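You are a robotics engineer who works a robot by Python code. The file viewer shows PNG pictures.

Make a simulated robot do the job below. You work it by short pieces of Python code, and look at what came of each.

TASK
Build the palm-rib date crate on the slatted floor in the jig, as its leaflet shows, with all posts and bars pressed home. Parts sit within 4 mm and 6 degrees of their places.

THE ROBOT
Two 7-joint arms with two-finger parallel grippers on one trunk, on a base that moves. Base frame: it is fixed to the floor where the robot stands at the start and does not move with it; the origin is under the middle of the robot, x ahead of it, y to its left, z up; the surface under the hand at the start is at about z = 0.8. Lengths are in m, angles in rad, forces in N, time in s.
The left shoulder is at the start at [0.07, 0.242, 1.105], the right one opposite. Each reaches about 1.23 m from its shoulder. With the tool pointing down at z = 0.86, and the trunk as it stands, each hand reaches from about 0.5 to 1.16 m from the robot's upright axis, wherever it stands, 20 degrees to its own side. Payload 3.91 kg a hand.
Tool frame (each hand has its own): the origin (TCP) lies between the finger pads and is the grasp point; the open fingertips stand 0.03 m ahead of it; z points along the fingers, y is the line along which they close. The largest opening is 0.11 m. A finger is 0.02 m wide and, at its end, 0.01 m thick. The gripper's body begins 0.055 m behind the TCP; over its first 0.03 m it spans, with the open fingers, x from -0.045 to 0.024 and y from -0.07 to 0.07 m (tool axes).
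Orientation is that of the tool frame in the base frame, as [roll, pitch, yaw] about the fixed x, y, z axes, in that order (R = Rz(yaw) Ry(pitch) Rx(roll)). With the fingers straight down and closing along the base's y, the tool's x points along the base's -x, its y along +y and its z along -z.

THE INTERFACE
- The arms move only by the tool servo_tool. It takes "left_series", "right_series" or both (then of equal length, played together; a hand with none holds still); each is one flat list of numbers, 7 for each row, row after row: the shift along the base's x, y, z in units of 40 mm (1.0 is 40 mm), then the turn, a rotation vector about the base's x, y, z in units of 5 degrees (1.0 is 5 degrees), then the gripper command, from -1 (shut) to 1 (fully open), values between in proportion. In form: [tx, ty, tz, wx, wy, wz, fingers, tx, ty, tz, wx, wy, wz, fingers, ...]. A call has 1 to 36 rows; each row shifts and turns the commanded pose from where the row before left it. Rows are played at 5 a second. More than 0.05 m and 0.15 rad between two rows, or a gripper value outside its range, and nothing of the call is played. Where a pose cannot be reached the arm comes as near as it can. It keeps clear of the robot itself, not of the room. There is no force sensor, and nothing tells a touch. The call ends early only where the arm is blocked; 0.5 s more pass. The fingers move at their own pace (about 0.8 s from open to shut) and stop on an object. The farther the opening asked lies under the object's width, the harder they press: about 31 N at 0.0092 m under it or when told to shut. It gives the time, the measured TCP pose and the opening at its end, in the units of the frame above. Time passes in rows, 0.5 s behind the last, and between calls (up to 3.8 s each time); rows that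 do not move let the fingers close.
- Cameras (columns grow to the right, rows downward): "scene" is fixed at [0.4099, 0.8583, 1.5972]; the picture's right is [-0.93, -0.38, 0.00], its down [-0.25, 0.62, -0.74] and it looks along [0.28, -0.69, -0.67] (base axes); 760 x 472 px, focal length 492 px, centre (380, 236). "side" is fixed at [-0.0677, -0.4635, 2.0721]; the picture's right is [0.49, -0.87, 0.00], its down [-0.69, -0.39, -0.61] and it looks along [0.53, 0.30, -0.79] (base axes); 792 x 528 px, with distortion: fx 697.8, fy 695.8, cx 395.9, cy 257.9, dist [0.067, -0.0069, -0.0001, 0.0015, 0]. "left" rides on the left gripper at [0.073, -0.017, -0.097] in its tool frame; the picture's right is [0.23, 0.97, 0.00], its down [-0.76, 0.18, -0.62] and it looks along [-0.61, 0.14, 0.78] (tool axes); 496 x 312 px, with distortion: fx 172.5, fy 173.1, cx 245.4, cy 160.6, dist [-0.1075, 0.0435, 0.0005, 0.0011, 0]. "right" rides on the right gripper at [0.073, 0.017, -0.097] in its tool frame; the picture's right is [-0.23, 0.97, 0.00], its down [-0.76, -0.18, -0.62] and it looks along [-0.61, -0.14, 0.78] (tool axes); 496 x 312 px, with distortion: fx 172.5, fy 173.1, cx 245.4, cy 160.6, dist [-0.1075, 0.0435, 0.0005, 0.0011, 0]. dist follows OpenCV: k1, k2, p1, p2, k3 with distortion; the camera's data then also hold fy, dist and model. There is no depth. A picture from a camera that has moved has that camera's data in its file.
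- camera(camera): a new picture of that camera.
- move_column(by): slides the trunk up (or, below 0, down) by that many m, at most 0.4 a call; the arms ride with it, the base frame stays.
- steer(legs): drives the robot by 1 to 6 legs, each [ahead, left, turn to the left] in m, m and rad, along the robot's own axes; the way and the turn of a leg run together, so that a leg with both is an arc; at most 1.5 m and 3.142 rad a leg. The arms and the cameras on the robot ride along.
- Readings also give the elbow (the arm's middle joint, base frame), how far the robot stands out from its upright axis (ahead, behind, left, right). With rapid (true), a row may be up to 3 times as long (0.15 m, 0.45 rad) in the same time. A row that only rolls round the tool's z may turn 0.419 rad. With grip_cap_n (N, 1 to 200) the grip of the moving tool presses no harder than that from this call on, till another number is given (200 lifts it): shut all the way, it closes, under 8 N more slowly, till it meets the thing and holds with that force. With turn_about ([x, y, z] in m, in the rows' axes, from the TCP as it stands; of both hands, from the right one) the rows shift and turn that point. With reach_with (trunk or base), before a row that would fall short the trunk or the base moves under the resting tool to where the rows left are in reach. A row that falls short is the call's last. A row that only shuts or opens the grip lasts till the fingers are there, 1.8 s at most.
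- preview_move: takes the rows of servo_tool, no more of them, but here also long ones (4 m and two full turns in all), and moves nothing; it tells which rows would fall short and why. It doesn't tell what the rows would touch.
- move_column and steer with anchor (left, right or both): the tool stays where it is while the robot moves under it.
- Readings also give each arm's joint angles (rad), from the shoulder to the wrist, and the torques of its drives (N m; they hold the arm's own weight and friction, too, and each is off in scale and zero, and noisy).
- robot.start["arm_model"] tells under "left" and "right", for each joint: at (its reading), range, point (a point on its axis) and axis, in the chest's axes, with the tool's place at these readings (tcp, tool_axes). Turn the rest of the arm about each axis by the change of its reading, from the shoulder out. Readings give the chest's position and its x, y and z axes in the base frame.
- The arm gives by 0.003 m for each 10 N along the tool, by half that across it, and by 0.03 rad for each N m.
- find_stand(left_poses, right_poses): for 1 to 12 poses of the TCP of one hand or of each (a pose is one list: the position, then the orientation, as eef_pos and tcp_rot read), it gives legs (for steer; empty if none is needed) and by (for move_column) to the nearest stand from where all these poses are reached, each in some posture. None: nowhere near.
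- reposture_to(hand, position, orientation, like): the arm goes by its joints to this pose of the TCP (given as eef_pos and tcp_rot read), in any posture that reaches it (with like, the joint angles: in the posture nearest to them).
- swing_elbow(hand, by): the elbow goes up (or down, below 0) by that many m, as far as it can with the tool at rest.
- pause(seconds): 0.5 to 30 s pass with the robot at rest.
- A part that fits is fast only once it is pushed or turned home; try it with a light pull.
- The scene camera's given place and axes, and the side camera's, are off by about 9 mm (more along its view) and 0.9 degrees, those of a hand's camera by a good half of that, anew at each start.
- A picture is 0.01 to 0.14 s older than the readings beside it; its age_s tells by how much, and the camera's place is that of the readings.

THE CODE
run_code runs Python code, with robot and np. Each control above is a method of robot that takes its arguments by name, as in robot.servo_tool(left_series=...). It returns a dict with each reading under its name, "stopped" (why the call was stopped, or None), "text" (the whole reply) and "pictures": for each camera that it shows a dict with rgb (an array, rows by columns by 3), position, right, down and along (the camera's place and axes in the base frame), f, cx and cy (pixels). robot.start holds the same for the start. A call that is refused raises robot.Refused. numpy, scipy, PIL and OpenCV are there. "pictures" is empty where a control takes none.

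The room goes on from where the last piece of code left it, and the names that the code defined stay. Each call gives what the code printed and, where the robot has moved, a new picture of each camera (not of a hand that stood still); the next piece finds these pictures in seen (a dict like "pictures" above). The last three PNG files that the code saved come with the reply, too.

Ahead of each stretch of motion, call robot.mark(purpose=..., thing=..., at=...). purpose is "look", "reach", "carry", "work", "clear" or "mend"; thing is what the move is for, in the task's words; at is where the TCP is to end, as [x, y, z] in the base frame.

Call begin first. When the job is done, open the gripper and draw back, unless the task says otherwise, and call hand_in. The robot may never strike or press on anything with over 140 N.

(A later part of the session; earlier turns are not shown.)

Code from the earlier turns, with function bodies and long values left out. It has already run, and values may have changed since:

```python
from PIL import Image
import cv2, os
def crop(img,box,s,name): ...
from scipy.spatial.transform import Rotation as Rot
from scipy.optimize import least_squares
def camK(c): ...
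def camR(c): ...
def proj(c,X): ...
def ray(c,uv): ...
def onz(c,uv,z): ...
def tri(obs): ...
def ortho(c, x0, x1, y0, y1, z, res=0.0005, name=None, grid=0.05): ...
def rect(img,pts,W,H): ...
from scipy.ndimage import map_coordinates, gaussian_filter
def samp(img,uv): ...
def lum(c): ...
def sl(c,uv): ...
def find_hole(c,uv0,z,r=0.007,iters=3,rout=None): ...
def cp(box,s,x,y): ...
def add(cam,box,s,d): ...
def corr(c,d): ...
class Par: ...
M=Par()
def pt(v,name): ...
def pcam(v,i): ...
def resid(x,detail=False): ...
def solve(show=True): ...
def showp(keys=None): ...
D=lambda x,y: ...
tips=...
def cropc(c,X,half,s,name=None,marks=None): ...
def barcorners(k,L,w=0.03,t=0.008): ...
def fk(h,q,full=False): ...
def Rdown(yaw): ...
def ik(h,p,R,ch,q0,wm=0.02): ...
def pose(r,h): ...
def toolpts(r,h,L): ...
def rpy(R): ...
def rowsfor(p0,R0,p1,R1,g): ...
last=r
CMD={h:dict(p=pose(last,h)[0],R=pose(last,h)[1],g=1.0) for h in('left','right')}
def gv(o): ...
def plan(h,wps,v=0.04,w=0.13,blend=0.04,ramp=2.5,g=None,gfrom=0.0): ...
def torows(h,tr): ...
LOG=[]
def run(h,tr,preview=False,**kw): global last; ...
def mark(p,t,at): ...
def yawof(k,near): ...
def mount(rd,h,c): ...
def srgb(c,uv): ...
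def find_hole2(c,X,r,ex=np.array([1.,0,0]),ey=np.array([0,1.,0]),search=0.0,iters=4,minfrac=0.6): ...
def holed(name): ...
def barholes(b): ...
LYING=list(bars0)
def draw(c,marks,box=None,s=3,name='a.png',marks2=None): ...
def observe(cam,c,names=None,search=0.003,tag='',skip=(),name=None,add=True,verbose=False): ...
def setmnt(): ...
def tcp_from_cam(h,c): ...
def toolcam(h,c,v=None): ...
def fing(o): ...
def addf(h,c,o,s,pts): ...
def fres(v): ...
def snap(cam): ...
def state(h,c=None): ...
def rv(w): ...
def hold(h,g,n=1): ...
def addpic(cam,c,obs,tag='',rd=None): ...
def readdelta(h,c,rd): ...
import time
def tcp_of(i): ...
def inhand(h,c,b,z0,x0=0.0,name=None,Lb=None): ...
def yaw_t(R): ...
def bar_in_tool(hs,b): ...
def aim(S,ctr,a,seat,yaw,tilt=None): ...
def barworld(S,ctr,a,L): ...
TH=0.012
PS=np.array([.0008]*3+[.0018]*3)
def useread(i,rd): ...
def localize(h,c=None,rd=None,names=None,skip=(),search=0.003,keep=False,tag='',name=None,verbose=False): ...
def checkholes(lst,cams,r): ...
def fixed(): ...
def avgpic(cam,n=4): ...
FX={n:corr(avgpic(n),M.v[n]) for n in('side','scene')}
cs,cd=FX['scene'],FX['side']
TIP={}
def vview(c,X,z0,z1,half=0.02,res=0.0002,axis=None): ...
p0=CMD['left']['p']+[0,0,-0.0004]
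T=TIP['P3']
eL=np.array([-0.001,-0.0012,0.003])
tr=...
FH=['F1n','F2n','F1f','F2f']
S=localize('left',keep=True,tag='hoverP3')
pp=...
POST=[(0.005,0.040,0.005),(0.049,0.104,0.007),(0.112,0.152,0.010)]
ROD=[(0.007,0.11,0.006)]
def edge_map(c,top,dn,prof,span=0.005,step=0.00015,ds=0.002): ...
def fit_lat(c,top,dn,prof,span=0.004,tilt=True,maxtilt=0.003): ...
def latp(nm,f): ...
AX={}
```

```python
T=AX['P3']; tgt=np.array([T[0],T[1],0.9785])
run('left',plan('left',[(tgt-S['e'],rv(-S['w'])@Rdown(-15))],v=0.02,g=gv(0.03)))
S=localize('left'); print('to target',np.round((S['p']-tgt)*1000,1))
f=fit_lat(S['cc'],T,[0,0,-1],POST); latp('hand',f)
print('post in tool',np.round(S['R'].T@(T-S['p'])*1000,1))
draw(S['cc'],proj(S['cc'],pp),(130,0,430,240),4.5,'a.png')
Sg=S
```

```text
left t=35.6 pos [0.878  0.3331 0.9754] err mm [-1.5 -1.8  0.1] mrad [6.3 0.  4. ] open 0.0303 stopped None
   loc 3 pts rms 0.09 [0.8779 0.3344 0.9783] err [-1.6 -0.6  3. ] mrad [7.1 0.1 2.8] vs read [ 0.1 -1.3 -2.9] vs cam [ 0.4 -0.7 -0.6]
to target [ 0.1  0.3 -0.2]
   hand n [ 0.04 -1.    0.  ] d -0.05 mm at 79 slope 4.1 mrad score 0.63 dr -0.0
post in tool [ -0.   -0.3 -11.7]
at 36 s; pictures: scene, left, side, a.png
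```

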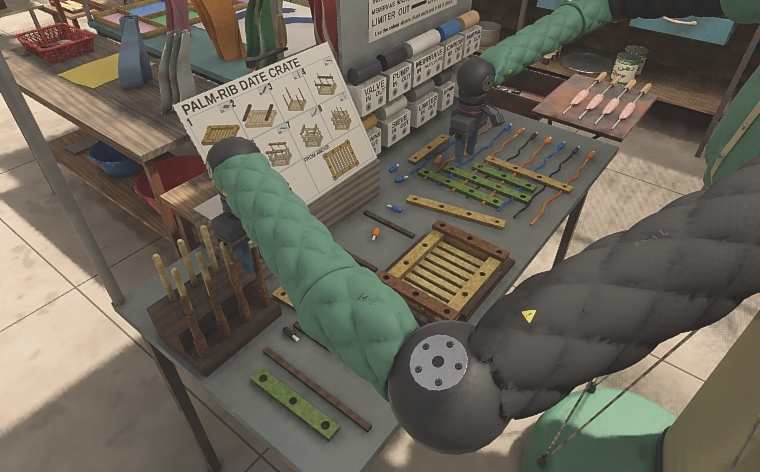

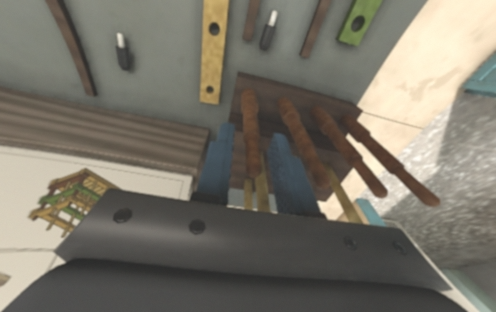

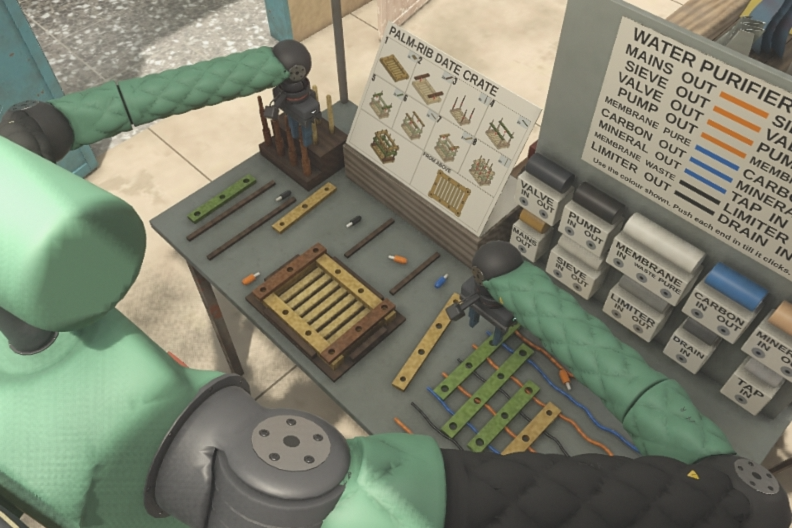

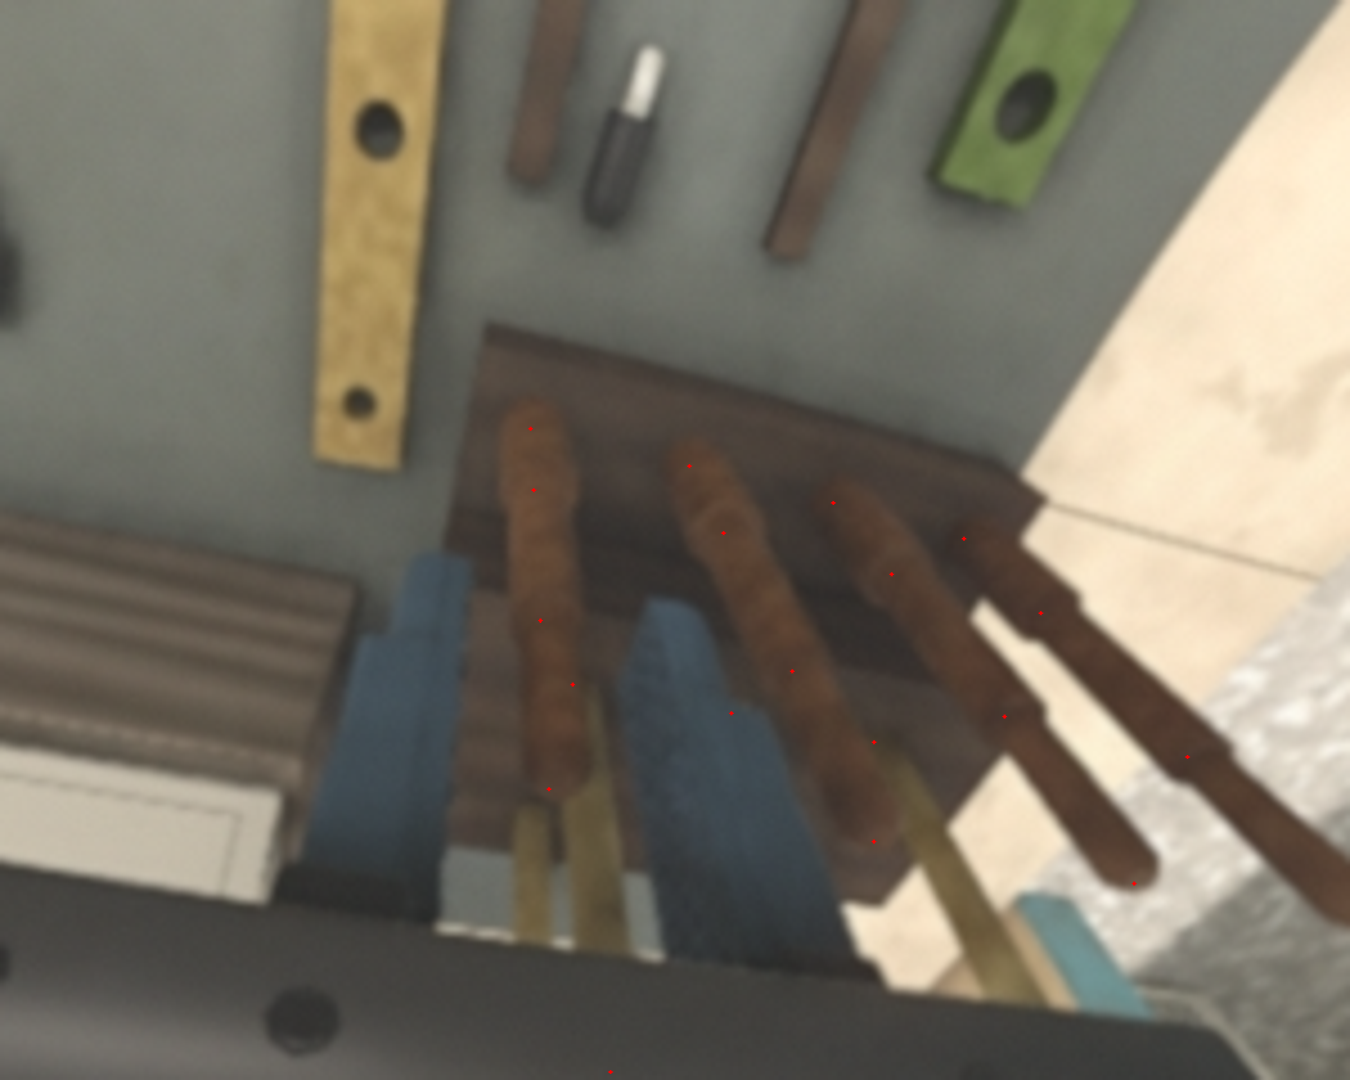

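```python
run('left',hold('left',-1.0))
H1=pt(M.v,'F0n')+[0,0,TH]
mark("carry","corner post 1 to the near right corner",H1+[0,0,0.145])
p0=CMD['left']['p']
run('left',plan('left',[(p0+[0,0,0.065],None)],v=0.02))
S=localize('left')
FXn=dict(fixed())
X=S['p']
Image.fromarray(np.hstack([vview(cc,X,0.80,1.06,res=0.00025) for cc in(FXn['scene'],FXn['side'],S['cc'])])).save('a.png')
```

```text
left t=36.4 pos [0.8767 0.3354 0.9772] err mm [-2.8  0.5  1.9] mrad [-2.4 -0.8  3. ] open 0.0093 stopped None
left t=38.1 pos [0.8773 0.3356 1.0426] err mm [-2.2  0.7  2.3] mrad [-2.9 -2.7  3. ] open 0.0093 stopped None
   loc 3 pts rms 0.05 [0.8779 0.3353 1.0445] err [-1.6  0.3  4.2] mrad [-3.3 -2.5  1.8] vs read [-0.6  0.3 -1.9] vs cam [ 0.8  0.3 -0. ]
at 38 s; pictures: scene, left, side, a.png
```

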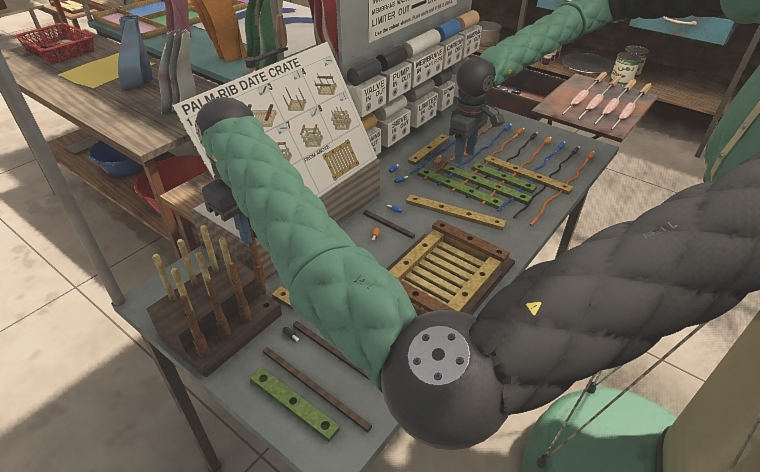

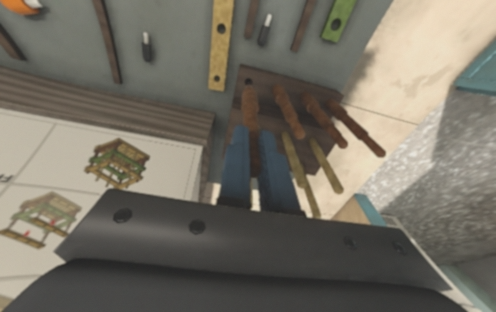

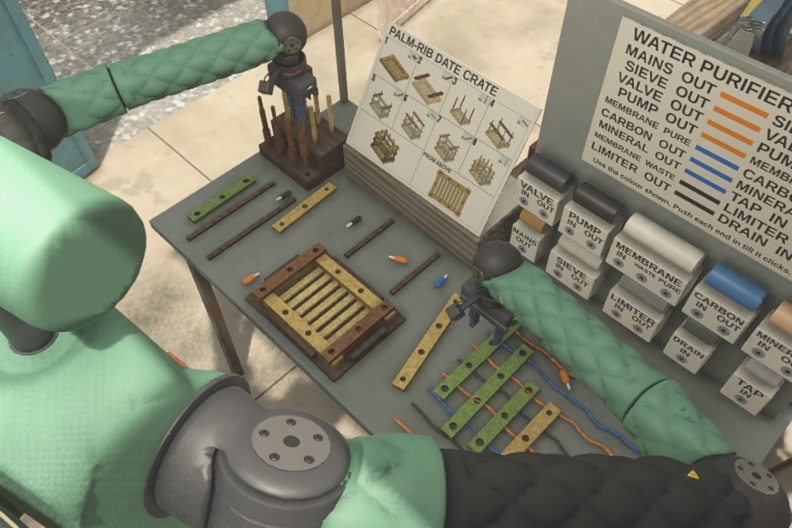

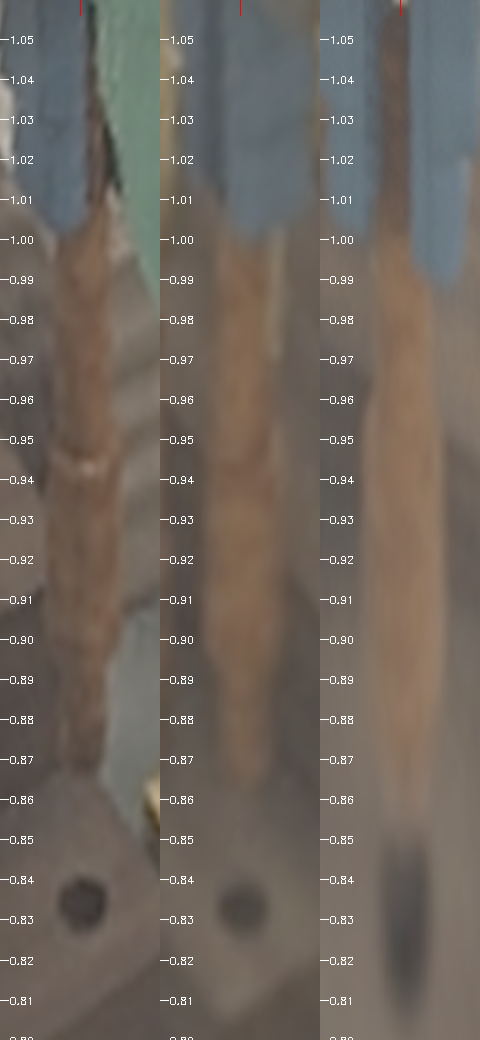

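```python
p0=CMD['left']['p']
tr=plan('left',[(np.array([H1[0]+0.01,H1[1]+0.008,1.05]),Rdown(-15)),(np.array([H1[0],H1[1],1.032])-eL,None,0.015)],blend=0.02)
if run('left',tr,preview=True): run('left',tr)
M.add('BR',np.r_[pt(M.v,'F0m')[:2],M.v['F'][2]+TH,M.v['F'][3]]); M.add('BQ',np.r_[pt(M.v,'F3m')[:2],M.v['F'][2]+TH,M.v['F'][3]])
for k in('BR','BQ'):
    M.pr[k]=(M.v[k].copy(),np.array([.001,.001,.001,.01]))
LYING+=['BR','BQ']
for n,cc in dict(fixed()).items():
    c0=snap(n); o=observe(n,c0,names=FH+barholes('BR')+barholes('BQ')+barholes('YL1')+barholes('YS1')+barholes('GS1'),search=0.002,tag='browns',skip=['BR_0']); print(n,list(o))
S=localize('left',keep=True,tag='hoverF0n',skip=['BR_0'],name='b.png')
FXn=dict(fixed())
X=H1
Image.fromarray(np.hstack([vview(cc,X,0.82,1.06,res=0.00025) for cc in(FXn['scene'],FXn['side'],S['cc'])])).save('a.png')
```

```text
17 rows: every row is in reach
left t=41.8 pos [0.4779 0.0043 1.0325] err mm [-1.9 -1.4  3.5] mrad [-1.6 -3.7  2.2] open 0.0093 stopped None
side ['F1n', 'F2n', 'F1f', 'BR_1', 'BR_2', 'BQ_0', 'YL1_0', 'YL1_1', 'YL1_2', 'YS1_2', 'GS1_0']
scene ['F2f', 'BQ_2', 'YL1_3', 'YS1_0', 'YS1_1', 'YS1_2', 'GS1_0', 'GS1_1', 'GS1_2']
   loc 20 pts rms 0.14 [0.4781 0.0044 1.0326] err [-1.7 -1.4  3.6] mrad [ 1.7 -2.1  0.5] vs read [-0.2 -0.1 -0.1] vs cam [-0.2 -1.  -1.1]
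at 42 s; pictures: scene, left, side, b.png, a.png
```

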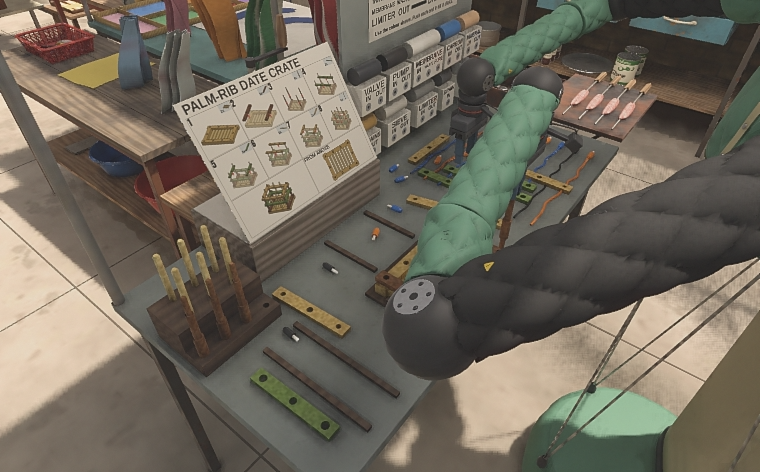

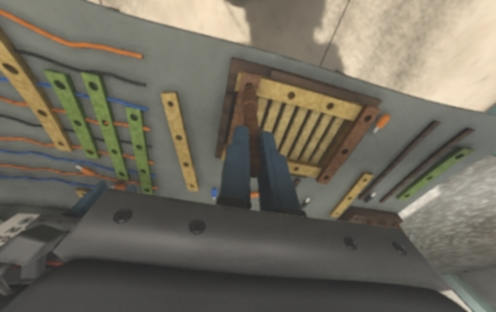

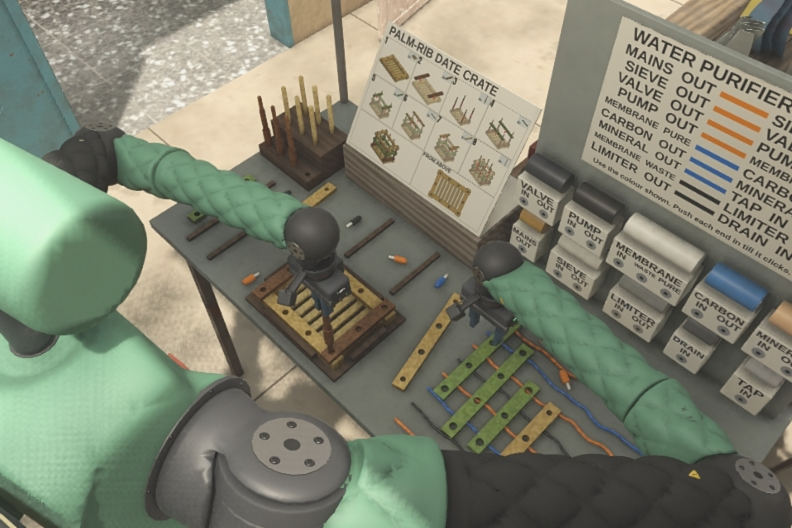

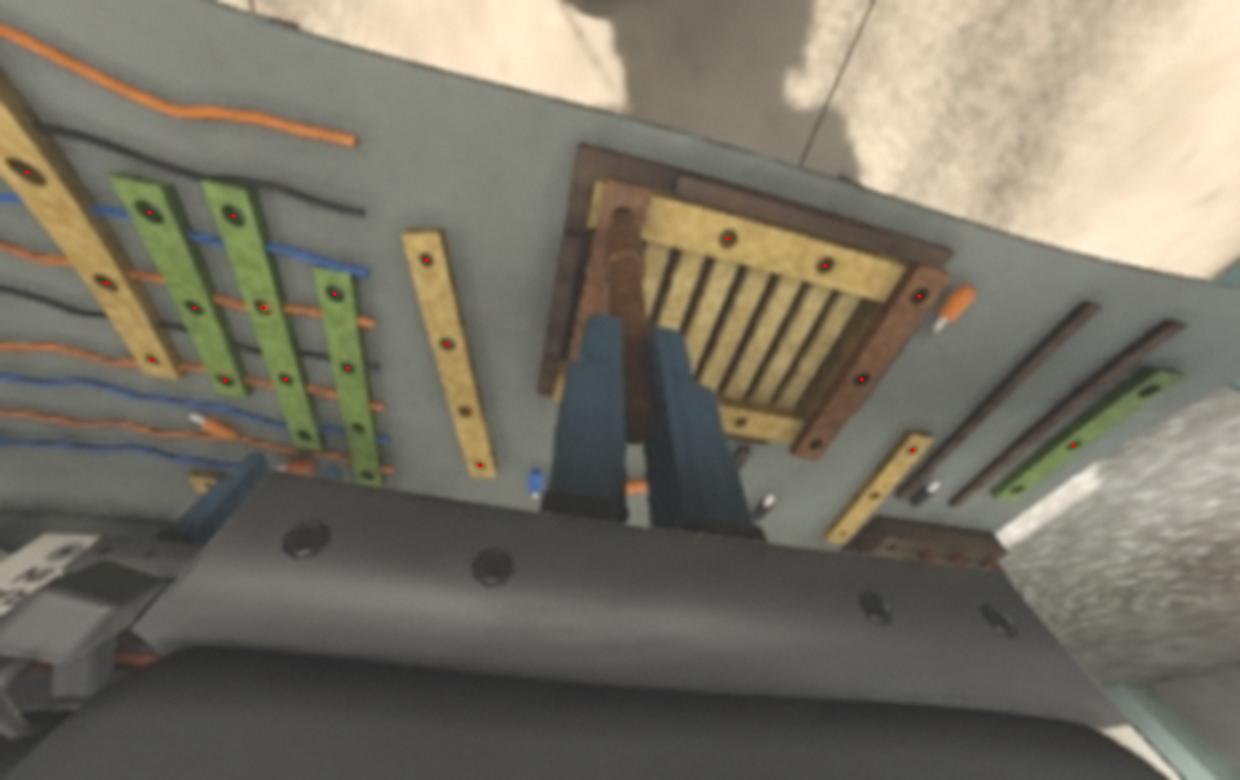

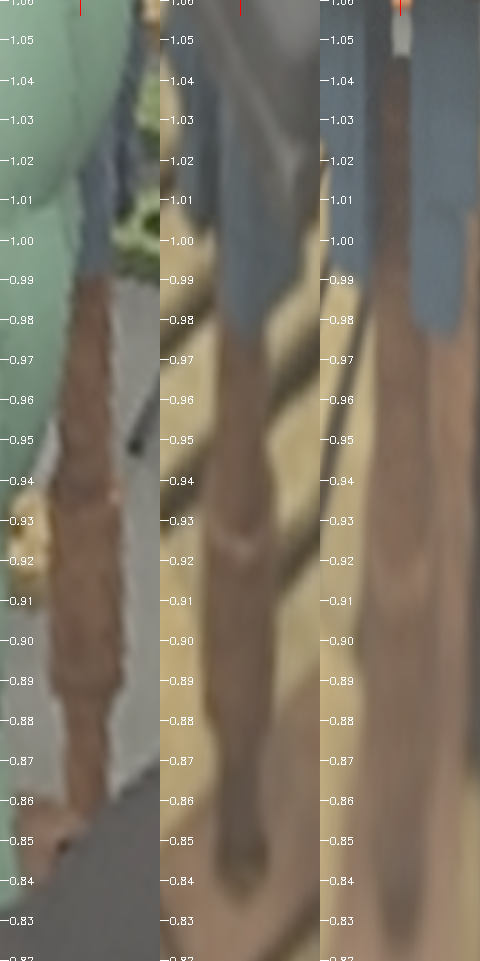

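```python
t0=time.time(); solve(); print(time.time()-t0); showp(['left','right','F','BR','BQ'])
S=localize('left',S['c'],skip=['BR_0'])
FXn=dict(fixed())
POSTH=[(0.062,0.102,0.007),(0.114,0.150,0.010),(0.165,0.181,0.006)]
def fit_axis(S,cams,prof,ztop,L,sig=0.0003,span=0.004):
    """axis of the held stick: returns its point at distance L from its top and its direction"""
    top=S['p']+S['R']@np.array([0,0,ztop]); dn=S['R'][:,2]
    A=[];B=[]
    # unknown: offset at the grip (x,y), slope (x,y)
    sg=-ztop+0.01
    for k in(0,1):
        a=np.zeros(4); a[:2]=S['R'][:2,k]; s=(0.0008,0.0004)[k]; A.append(a/s);B.append(0)
        a=np.zeros(4); a[2:]=S['R'][:2,k]; s=(0.008,0.006)[k]; A.append(a/s);B.append(0)
    for nm,cc,pf in cams:
        f=fit_lat(cc,top,dn,pf or prof,span=span); latp(nm,f)
        if f['score']<0.55: continue
        n=f['n'][:2]; A.append(np.r_[n,n*(f['sm']-sg)]/sig);B.append(f['d']/sig)
        A.append(np.r_[0,0,n]/0.007);B.append(f['slope']/0.007)
    A=np.array(A);B=np.array(B); x=np.linalg.lstsq(A,B,rcond=None)[0]
    tip=top+dn*L+np.r_[x[:2]+x[2:]*(L-sg),0]; d=dn+np.r_[x[2:],0]
    print('   axis: grip off',np.round(x[:2]*1000,2),'slope vs tool',np.round(x[2:]*1000,1),'tip',np.round(tip,4),'lean mrad',np.round(d[:2]*1000,1),'res',np.round(A@x-B,1))
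    return tip,d/np.linalg.norm(d)
tip,dn=fit_axis(S,[('scene',FXn['scene'],[(0.09,0.102,0.007),(0.114,0.150,0.010),(0.165,0.175,0.006)]),('side',FXn['side'],None),('hand',S['cc'],None)],POSTH,-0.0117,0.19)
print('tip - floor hole',np.round((tip-pt(M.v,'F0n'))*1000,2),'brown',np.round((pt(M.v,'BR_0')-pt(M.v,'F0n'))*1000,2))
```

```text
0 scene start 33 rms 0.07 []
1 right start 22 rms 0.07 []
2 left start 11 rms 0.11 []
3 side start 39 rms 0.07 []
4 right hoverBS2 9 rms 0.05 []
5 right atBS2 6 rms 0.04 []
6 right hoverR 12 rms 0.04 []
7 right waitGL1 11 rms 0.07 []
8 left hoverBS1 7 rms 0.06 []
9 left atBS1 4 rms 0.02 []
10 left hoverL 6 rms 0.03 []
11 left hoverP3 2 rms 0.02 []
12 side browns 11 rms 0.07 []
13 scene browns 9 rms 0.05 []
14 left hoverF0n 20 rms 0.07 []
12.354130029678345
left [-5.1 -2.4  6.3  2.7  0.8  1.8] +- [0.3 0.4 0.7 1.2 1.3 1.2]
right [ 3.5  2.7 -2.1 -3.7 -0.2 -6.9] +- [0.2 0.3 0.7 1.2 1.1 1.2]
F [ 579.7   91.3  833.5 -262.9] +- [0.4 0.3 0.6 1.1]
BR [ 551.3  -15.1  845.5 -262. ] +- [0.5 0.5 0.9 5.9]
BQ [ 608.   196.9  845.5 -262.3] +- [0.4 0.4 0.7 4.1]
   loc 20 pts rms 0.10 [0.478  0.0042 1.0322] err [-1.7 -1.5  3.2] mrad [ 1.  -3.5  0.6] vs read [-0.1  0.1  0.3] vs cam [-0.1 -0.9 -0.7]
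   scene n [-1.   -0.07 -0.  ] d 1.10 mm at 132 slope 14.1 mrad score 0.84 dr -0.6
   side n [ 0.66 -0.75  0.  ] d -0.05 mm at 122 slope -11.8 mrad score 0.72 dr -0.3
   hand n [ 0.04 -1.   -0.  ] d -0.50 mm at 122 slope -21.8 mrad score 0.47 dr -0.0
   axis: grip off [ 0.18 -0.3 ] slope vs tool [-10.3  -1.4] tip [0.4771 0.0039 0.8539] lean mrad [-6.7 -0.4] res [-0.3  1.2 -0.6 -0.7 -0.4 -0.5 -0.6  0.9]
tip - floor hole [-1.62 -0.71 20.35] brown [ 0.14 -0.29 11.95]
at 42 s; pictures: none, as the robot has not moved
```

```python
def aim_stick(S,tip,dn,hole):
    ax=np.cross(dn,[0,0,-1.]); Q=rv(ax)
    p_new=np.array(hole)+Q@(S['p']-tip)
    return p_new-S['e'],Q@CMD['left']['R']
Hh=pt(M.v,'F0n')
q,Q=aim_stick(S,tip,dn,Hh)   # command with the tip at the floor's top
q1,Q1=q.copy(),Q.copy(); e0=S['e'].copy(); w0=S['w'].copy()
mark("work","press corner post 1 home",q+[0,0,-0.021]+S['e'])
tr=plan('left',[(q+[0,0,0.0165],Q),(q+[0,0,-0.005],None)],v=0.005,blend=0.002,ramp=1)
run('left',tr)
S=localize('left',skip=['BR_0']); print('deflection',np.round((S['e']-e0)*1000,1),np.round((S['w']-w0)*1000,1)); print(last['left_joint torques'],LOG[-2][5])
FXn=dict(fixed())
Image.fromarray(np.hstack([vview(cc,Hh,0.82,1.04,res=0.00025) for cc in(FXn['scene'],FXn['side'],S['cc'])])).save('a.png')
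```

```text
left t=43.5 pos [0.478  0.0047 1.0066] err mm [-2.2 -1.7  2.9] mrad [ 4.9 -2.9  0.3] open 0.0093 stopped None
   loc 21 pts rms 0.10 [0.4781 0.0055 1.0078] err [-2.  -0.9  4.1] mrad [ 4.3 -4.2  0.6] vs read [-0.1 -0.8 -1.2] vs cam [-0.5 -0.3 -1.4]
deflection [-0.3  0.6  1. ] [ 3.3 -0.7 -0. ]
[36.74, 4.96, 14.91, 12.24, 0.11, -0.27, 0.35] [37.91, 4.18, 15.82, 12.3, 0.24, -0.34, 0.34]
at 44 s; pictures: scene, left, side, a.png
```

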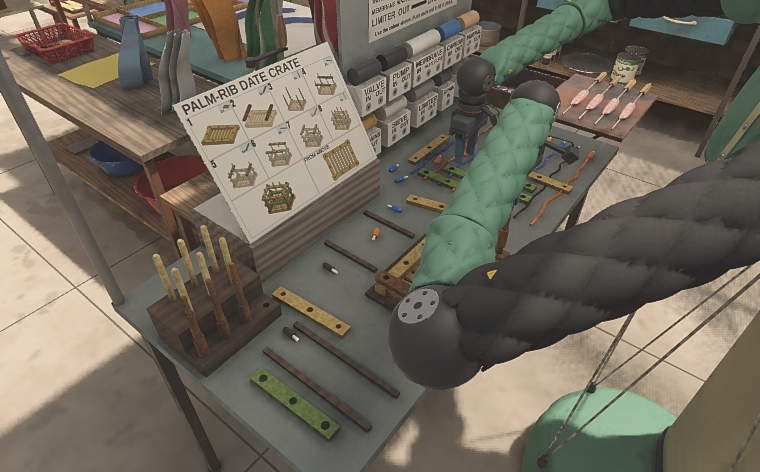

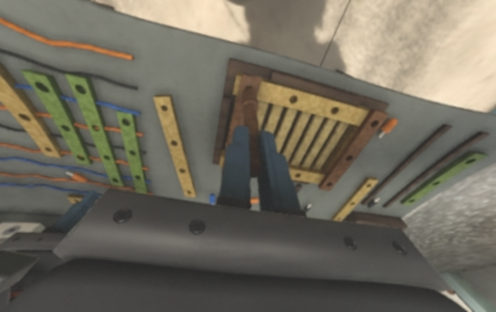

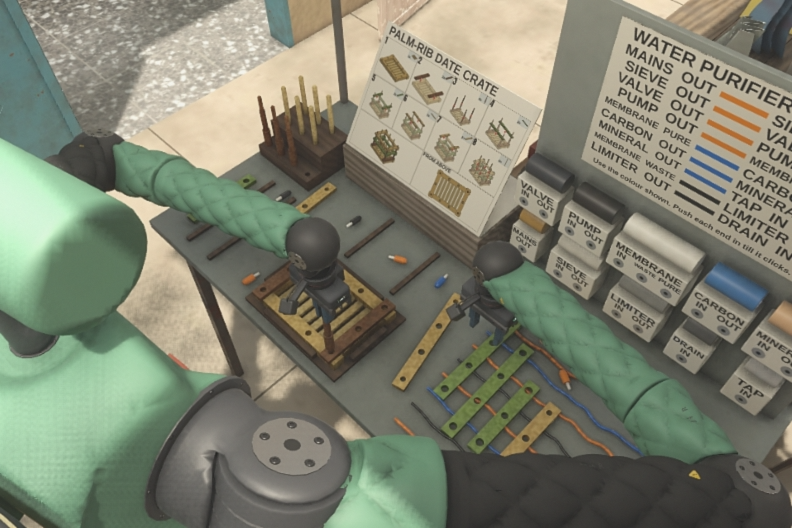

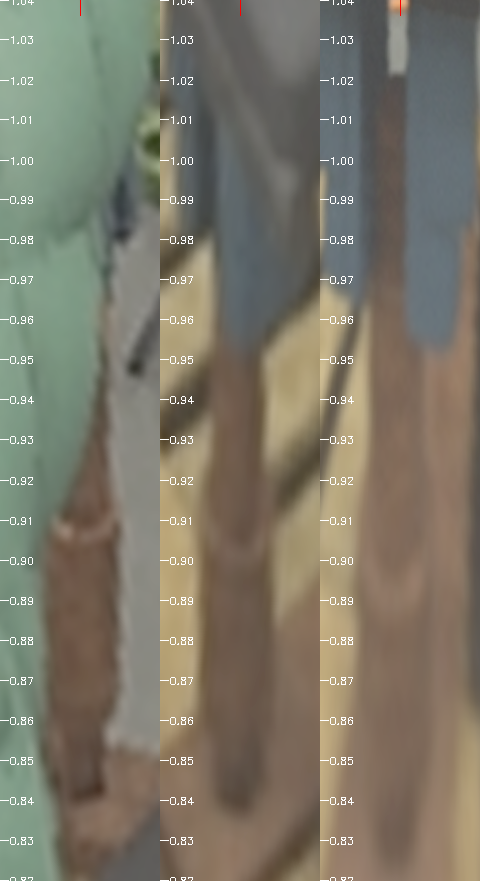

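```python
def down(h,d,v=0.005,names=None,skip=(),lat=(0,0)):
    run(h,plan(h,[(CMD[h]['p']+[lat[0],lat[1],-d],None)],v=v,ramp=1))
    S=localize(h,skip=skip); print('   give',np.round((S['e']-e0)*1000,1),np.round((S['w']-w0)*1000,1),'tq',last[h+'_joint torques'])
    return S
S=down('left',0.016,skip=['BR_0'])
S=down('left',0.006,v=0.003,skip=['BR_0'])
FXn=dict(fixed())
Image.fromarray(np.hstack([vview(cc,Hh,0.82,1.04,res=0.00025) for cc in(FXn['scene'],FXn['side'],S['cc'])])).save('a.png')
```

```text
left t=45.0 pos [0.4773 0.0046 0.9903] err mm [-2.9 -1.8  2.6] mrad [ 2.7 -3.4  0.2] open 0.0093 stopped None
   loc 22 pts rms 0.10 [0.4783 0.0049 0.991 ] err [-1.9 -1.4  3.3] mrad [ 2.9 -3.5  0.1] vs read [-1.  -0.3 -0.7] vs cam [ 0.6 -1.1 -0.8]
   give [-0.1  0.1  0.1] [ 1.9 -0.  -0.5] tq [38.5, 4.55, 15.87, 13.15, 0.3, -0.44, 0.39]
left t=45.9 pos [0.4784 0.0046 0.9881] err mm [-1.8 -1.8  6.4] mrad [ 1.2 -0.9  0.2] open 0.0093 stopped None
   loc 21 pts rms 0.10 [0.4786 0.0049 0.9886] err [-1.6 -1.5  6.9] mrad [ 1.6 -2.   0.1] vs read [-0.2 -0.3 -0.5] vs cam [ 0.6 -1.3  0. ]
   give [0.1 0.  3.7] [ 0.6  1.5 -0.6] tq [32.0, 5.68, 10.16, 10.01, -0.39, 0.05, 0.34]
at 46 s; pictures: scene, left, side, a.png
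```

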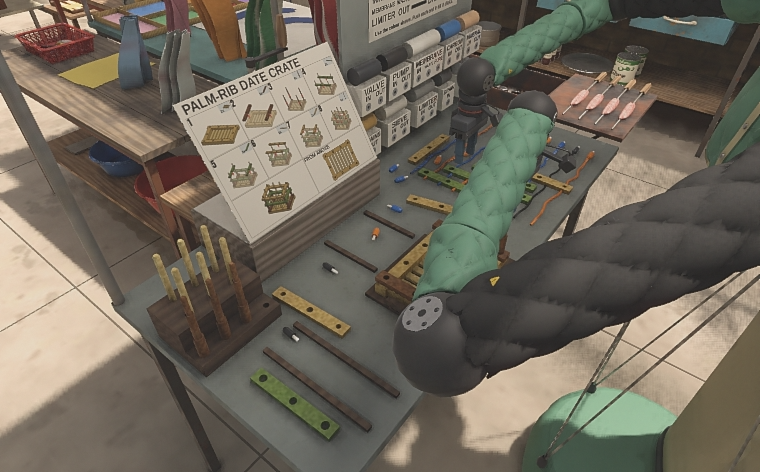

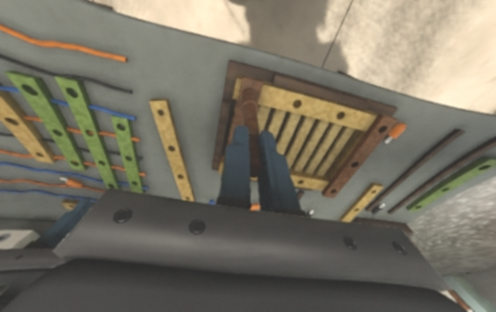

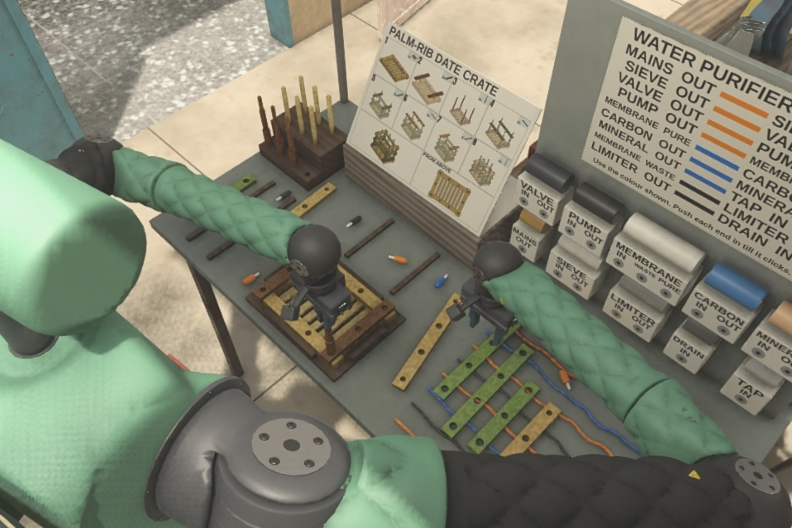

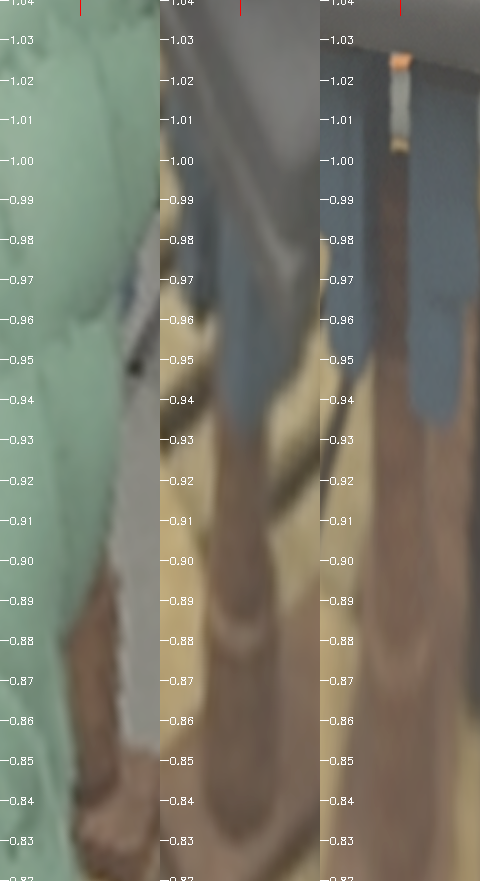

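```python
S=down('left',0.004,v=0.003,skip=['BR_0'])
g=(S['e']-e0)[2]
S=down('left',-(g+0.002),v=0.004,skip=['BR_0'])
```

```text
left t=46.9 pos [0.4786 0.0044 0.988 ] err mm [-1.6 -2.  10.3] mrad [ 1.2 -0.9 -1.8] open 0.0093 stopped None
   loc 20 pts rms 0.09 [0.4787 0.0047 0.9886] err [-1.5 -1.7 10.9] mrad [ 2.  -1.4  0. ] vs read [-0.1 -0.3 -0.6] vs cam [ 0.6 -1.4 -0.1]
   give [ 0.2 -0.2  7.7] [ 1.   2.2 -0.6] tq [28.94, 7.15, 7.68, 6.55, -0.62, 0.14, 0.51]
left t=47.9 pos [0.4783 0.0054 0.9885] err mm [-1.9 -1.   1.1] mrad [-1.4  0.8  1.2] open 0.0093 stopped None
   loc 20 pts rms 0.19 [0.478  0.0049 0.9888] err [-2.2 -1.4  1.5] mrad [ 1.6 -3.  -0.4] vs read [ 0.3  0.5 -0.3] vs cam [-0.3  0.5  0.8]
   give [-0.4  0.1 -1.7] [ 0.6  0.5 -1. ] tq [38.57, 4.25, 16.21, 14.2, 0.3, -0.55, 0.49]
at 48 s; pictures: scene, side
```

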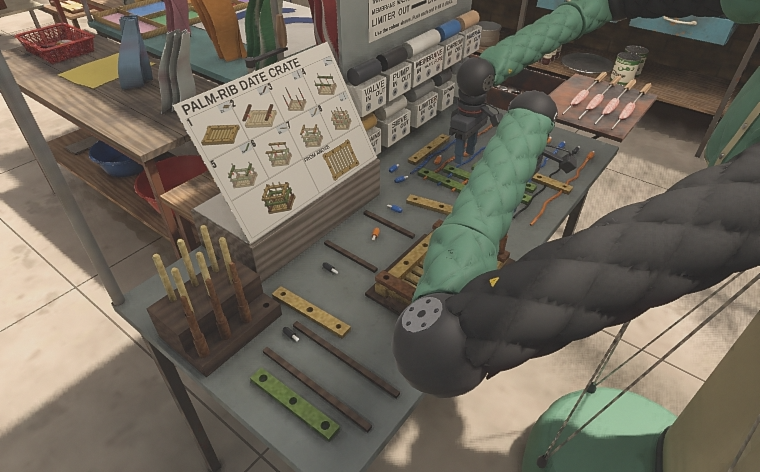

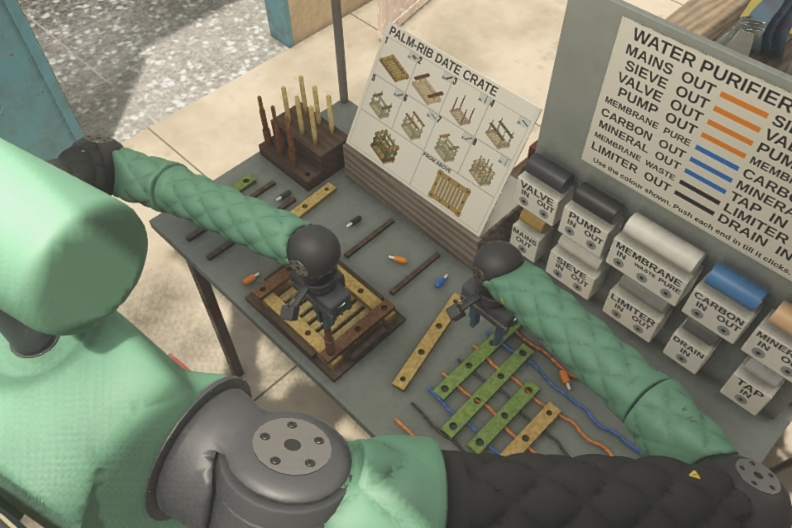

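```python
S2=localize('left',skip=['BR_0','F1n','F2n','F1f','F2f','BR_1','BR_2','BQ_0','BQ_1','BQ_2'])
FXm=dict(fixed())
checkholes([(pt(M.v,k),k) for k in('F1n','F2n','F1f','F2f','BR_1','BR_2','BQ_0','BQ_1','BQ_2')],[('side0',FXn['side']),('side',FXm['side']),('hand',S2['cc'])],0.0065)
Image.fromarray(np.hstack([vview(cc,Hh,0.80,0.94,res=0.00015) for cc in(FXn['scene'],FXm['scene'],FXn['side'],FXm['side'])])).save('a.png')
```

```text
loc 15 pts rms 0.10 [0.4781 0.0057 0.9891] err [-2.1 -0.7  1.8] mrad [ 0.8 -2.  -0.8] vs read [ 0.2 -0.3 -0.6] vs cam [-0.3 -0.2  0.5]
   F1n side0 [0.13 0.23] d 12.8 rms 0.03 n 48
   F1n side [-0.01  0.91] d 12.6 rms 0.06 n 48
   F1n hand [-0.22  1.02] d 12.4 rms 0.05 n 48
   F2n hand [-0.07  1.21] d 12.3 rms 0.04 n 48
   F1f side0 [-0.03 -0.21] d 12.8 rms 0.08 n 48
   F1f side [-0.4  -0.04] d 12.7 rms 0.05 n 48
   F2f hand [-0.84  0.09] d 10.9 rms 0.03 n 48
   BR_1 side0 [-0.32  0.46] d 14.2 rms 0.10 n 48
   BR_1 side [-0.61  0.91] d 13.9 rms 0.15 n 48
   BR_2 side0 [-0.58 -0.46] d 13.5 rms 0.15 n 48
   BR_2 side [-1.18 -0.08] d 13.6 rms 0.08 n 48
   BQ_0 side0 [-0.28 -0.04] d 12.7 rms 0.07 n 48
   BQ_0 side [0.09 0.47] d 12.8 rms 0.04 n 48
   BQ_0 hand [0.15 1.19] d 12.5 rms 0.08 n 48
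   BQ_1 side0 [0.12 0.3 ] d 13.2 rms 0.18 n 48
   BQ_1 side [0.22 1.14] d 12.4 rms 0.16 n 48
   BQ_1 hand [0.04 0.67] d 12.7 rms 0.08 n 48
   BQ_2 hand [-0.6  -0.13] d 11.7 rms 0.04 n 48
at 48 s; pictures: a.png
```

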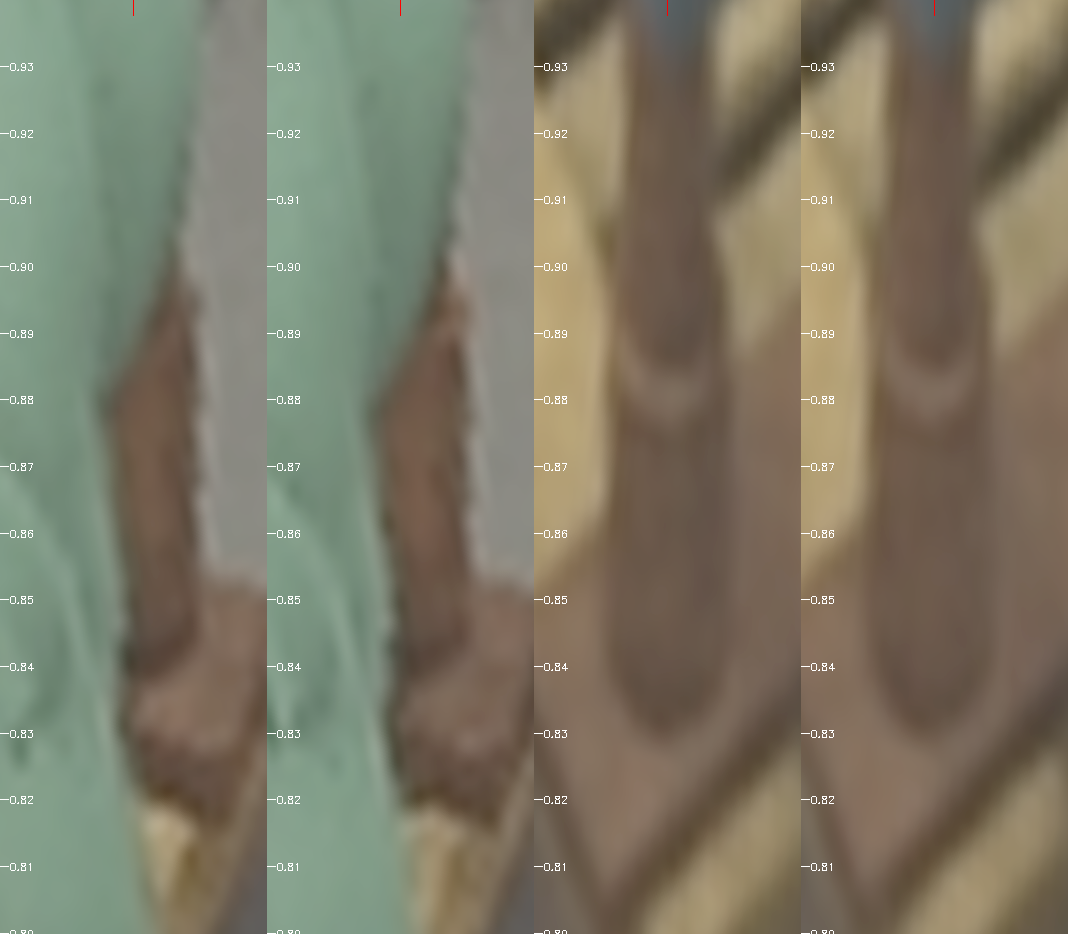

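```python
p0=CMD['left']['p']+[0,0,-0.001]
mark("clear","corner post 1",p0+[0,0,0.06])
run('left',[(p0,CMD['left']['R'],gv(0.03))]*1+[(p0,CMD['left']['R'],gv(0.03))])
T=AX['P2']; eP=np.array([-0.0016,-0.0004,0.0031]); wP=np.array([0.002,0.0005,0.002])
mark("reach","corner post 2",(T[0],T[1],0.9785))
tr=plan('left',[(p0+[0,0,0.075],None,0.03),(np.array([T[0]-0.02,T[1]-0.018,1.06]),rv(-wP)@Rdown(-15)),(np.array([T[0],T[1],1.03])-eP,None,0.025)],blend=0.025)
run('left',tr)
LYING.remove('BR'); LYING.remove('BQ'); FH=[]
S=localize('left')
FL=M.v['F'].copy()
CF={k:(np.array([{'n':-.075,'f':.075}[k[2]],[-.11,-.037,.037,.11][int(k[1])],0]),0.0125,0.0) for k in('F1n','F2n','F1f','F2f')}
for nm,ly in(('R',-.11),('Q',.11)):
    for j,lx in enumerate((-.075,0,.075)): CF['B%s%d'%(nm,j)]=(np.array([lx,ly,TH]),0.0135 if j==1 else 0.013,0.0004)
CF.pop('BR0')
def fw(l,F=None):
    F=FL if F is None else F; l=np.array(l,float); c_,s_=np.cos(F[3]),np.sin(F[3])
    return np.stack([F[0]+l[...,0]*c_-l[...,1]*s_,F[1]+l[...,0]*s_+l[...,1]*c_,F[2]+l[...,2]],-1)
def tol(X,F=None):
    F=FL if F is None else F; d=np.array(X)-F[:3]; c_,s_=np.cos(F[3]),np.sin(F[3])
    return np.array([d[0]*c_+d[1]*s_,-d[0]*s_+d[1]*c_,d[2]])
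def obs_crate(cc,skip=(),search=0.002):
    o={}
    for k,(l,d,sg) in CF.items():
        if k in skip: continue
        h=find_hole2(cc,fw(l),d/2,search=search)
        if h is not None and h['rms']<0.2 and h['n']>=44 and abs(h['r']*2-d)<0.0014 and h['con']>0.1:
            o[k]=(h['uv'],np.hypot(0.1,sg*cc['f']/np.linalg.norm(h['X']-cc['position'])),h['X'])
    return o
def locate(h=None,skip=(),fsig=0.001,verbose=True,c=None):
    """joint fit of the crate's place and (if h) the hand's pose"""
    global FL,FXn
    FXn=dict(fixed()); ob=[(cc,obs_crate(cc,skip),nm) for nm,cc in FXn.items()]
    if h:
        c=c or snap(h); d=readdelta(h,c,last)/2; cc=corr(c,M.v[h]+d)
        ol=observe(h,corr(c,d),add=False); oh=obs_crate(cc,skip,0.003)
    F0=FL.copy()
    def f(x,det=False):
        F=F0+[x[0],x[1],0,x[2]]; r=[x[:3]/[fsig,fsig,fsig*6]]; D=[]
        l=list(ob)
        if h:
            ch=corr(c,M.v[h]+x[3:]); l.append((ch,oh,h)); r.append((x[3:]-d)/PS)
            for k,o in ol.items():
                e=(proj(ch,pt(M.v,k))[0]-o[:2])/0.12; r.append(e); D.append((ol,k,np.linalg.norm(e),h))
        for cc,o,nm in l:
            for k,(uv,sg,X) in o.items():
                e=(proj(cc,fw(CF[k][0],F))[0]-uv)/sg; r.append(e); D.append((o,k,np.linalg.norm(e),nm))
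        return D if det else np.concatenate(r)
    x=np.r_[0,0,0,d] if h else np.zeros(3)
    for it in range(3):
        x=least_squares(f,x,loss='soft_l1',f_scale=2,x_scale=0.001).x
        bad=[(o,k,e,nm) for o,k,e,nm in f(x,True) if e>5]
        if not bad: break
        print('   dropped',[(nm,k,round(e,1)) for o,k,e,nm in bad])
        for o,k,e,nm in bad: o.pop(k)
    FL=F0+[x[0],x[1],0,x[2]]; D=f(x,True)
    print('   crate',np.round(FL*1000,1),'moved',np.round(x[:3]*1000,2),'n',[len(o) for _,o,_ in ob],(len(oh),len(ol)) if h else '','chi %.2f'%np.sqrt(np.mean([e*e for _,_,e,_ in D] or [0])))
    if verbose:
        for cc,o,nm in ob: print('     ',nm,{k:np.round((tol(X)-CF[k][0])[:2]*1000,1).tolist() for k,(uv,sg,X) in o.items()})
    if not h: return
    p,R=tcp_from_cam(h,corr(c,x[3:])); e=p-CMD[h]['p']; w=Rot.from_matrix(R@CMD[h]['R'].T).as_rotvec()
    print('   hand',np.round(p,4),'err',np.round(e*1000,1),'mrad',np.round(w*1000,1),'vs read',np.round((pose(last,h)[0]-p)*1000,1),'vs cam',np.round((tcp_from_cam(h,c)[0]-p)*1000,1))
    return dict(c=c,p=p,R=R,e=e,w=w,cc=corr(c,M.v[h]+x[3:]))
locate()
X=fw([-.075,-.11,0])
for nm,cc in FXn.items(): latp(nm,fit_lat(cc,[X[0],X[1],1.0025],[0,0,-1],POST))
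Image.fromarray(np.hstack([vview(cc,X,0.82,1.03,res=0.0002) for cc in FXn.values()])).save('a.png')
```

```text
left t=49.3 pos [0.4786 0.0047 0.9884] err mm [-1.6 -1.7  2. ] mrad [-1.4  0.8  1.2] open 0.0299 stopped None
left t=54.3 pos [0.8907 0.3815 1.029 ] err mm [-1.8 -1.4  2.1] mrad [ 0.6 -2.2  2.2] open 0.0299 stopped None
   loc 3 pts rms 0.06 [0.8907 0.3813 1.0284] err [-1.8 -1.6  1.5] mrad [ 1.4 -2.2  3.4] vs read [-0.   0.2  0.6] vs cam [-0.4 -1.7  1. ]
   crate [ 578.9   91.2  833.5 -266. ] moved [-0.81 -0.13 -3.11] n [9, 7]  chi 1.03
      side {'F1n': [0.1, 0.3], 'F2n': [-0.2, 0.1], 'F1f': [0.3, 0.1], 'F2f': [0.0, -0.1], 'BR1': [0.1, 0.1], 'BR2': [-0.4, -0.6], 'BQ0': [-0.3, -1.0], 'BQ1': [-0.1, -0.6], 'BQ2': [-0.1, -0.5]}
      scene {'F1n': [0.1, -0.1], 'F2n': [0.0, 0.2], 'F1f': [-0.2, -0.0], 'F2f': [-0.2, 0.2], 'BR1': [-0.0, 0.7], 'BR2': [0.0, 0.7], 'BQ1': [-0.3, -0.6]}
   side n [ 0.66 -0.75  0.  ] d 0.05 mm at 79 slope -1.4 mrad score 0.74 dr -0.3
   scene n [-1.   -0.07 -0.  ] d -0.00 mm at 79 slope 0.0 mrad score 0.84 dr -0.3
at 54 s; pictures: scene, left, side, a.png
```

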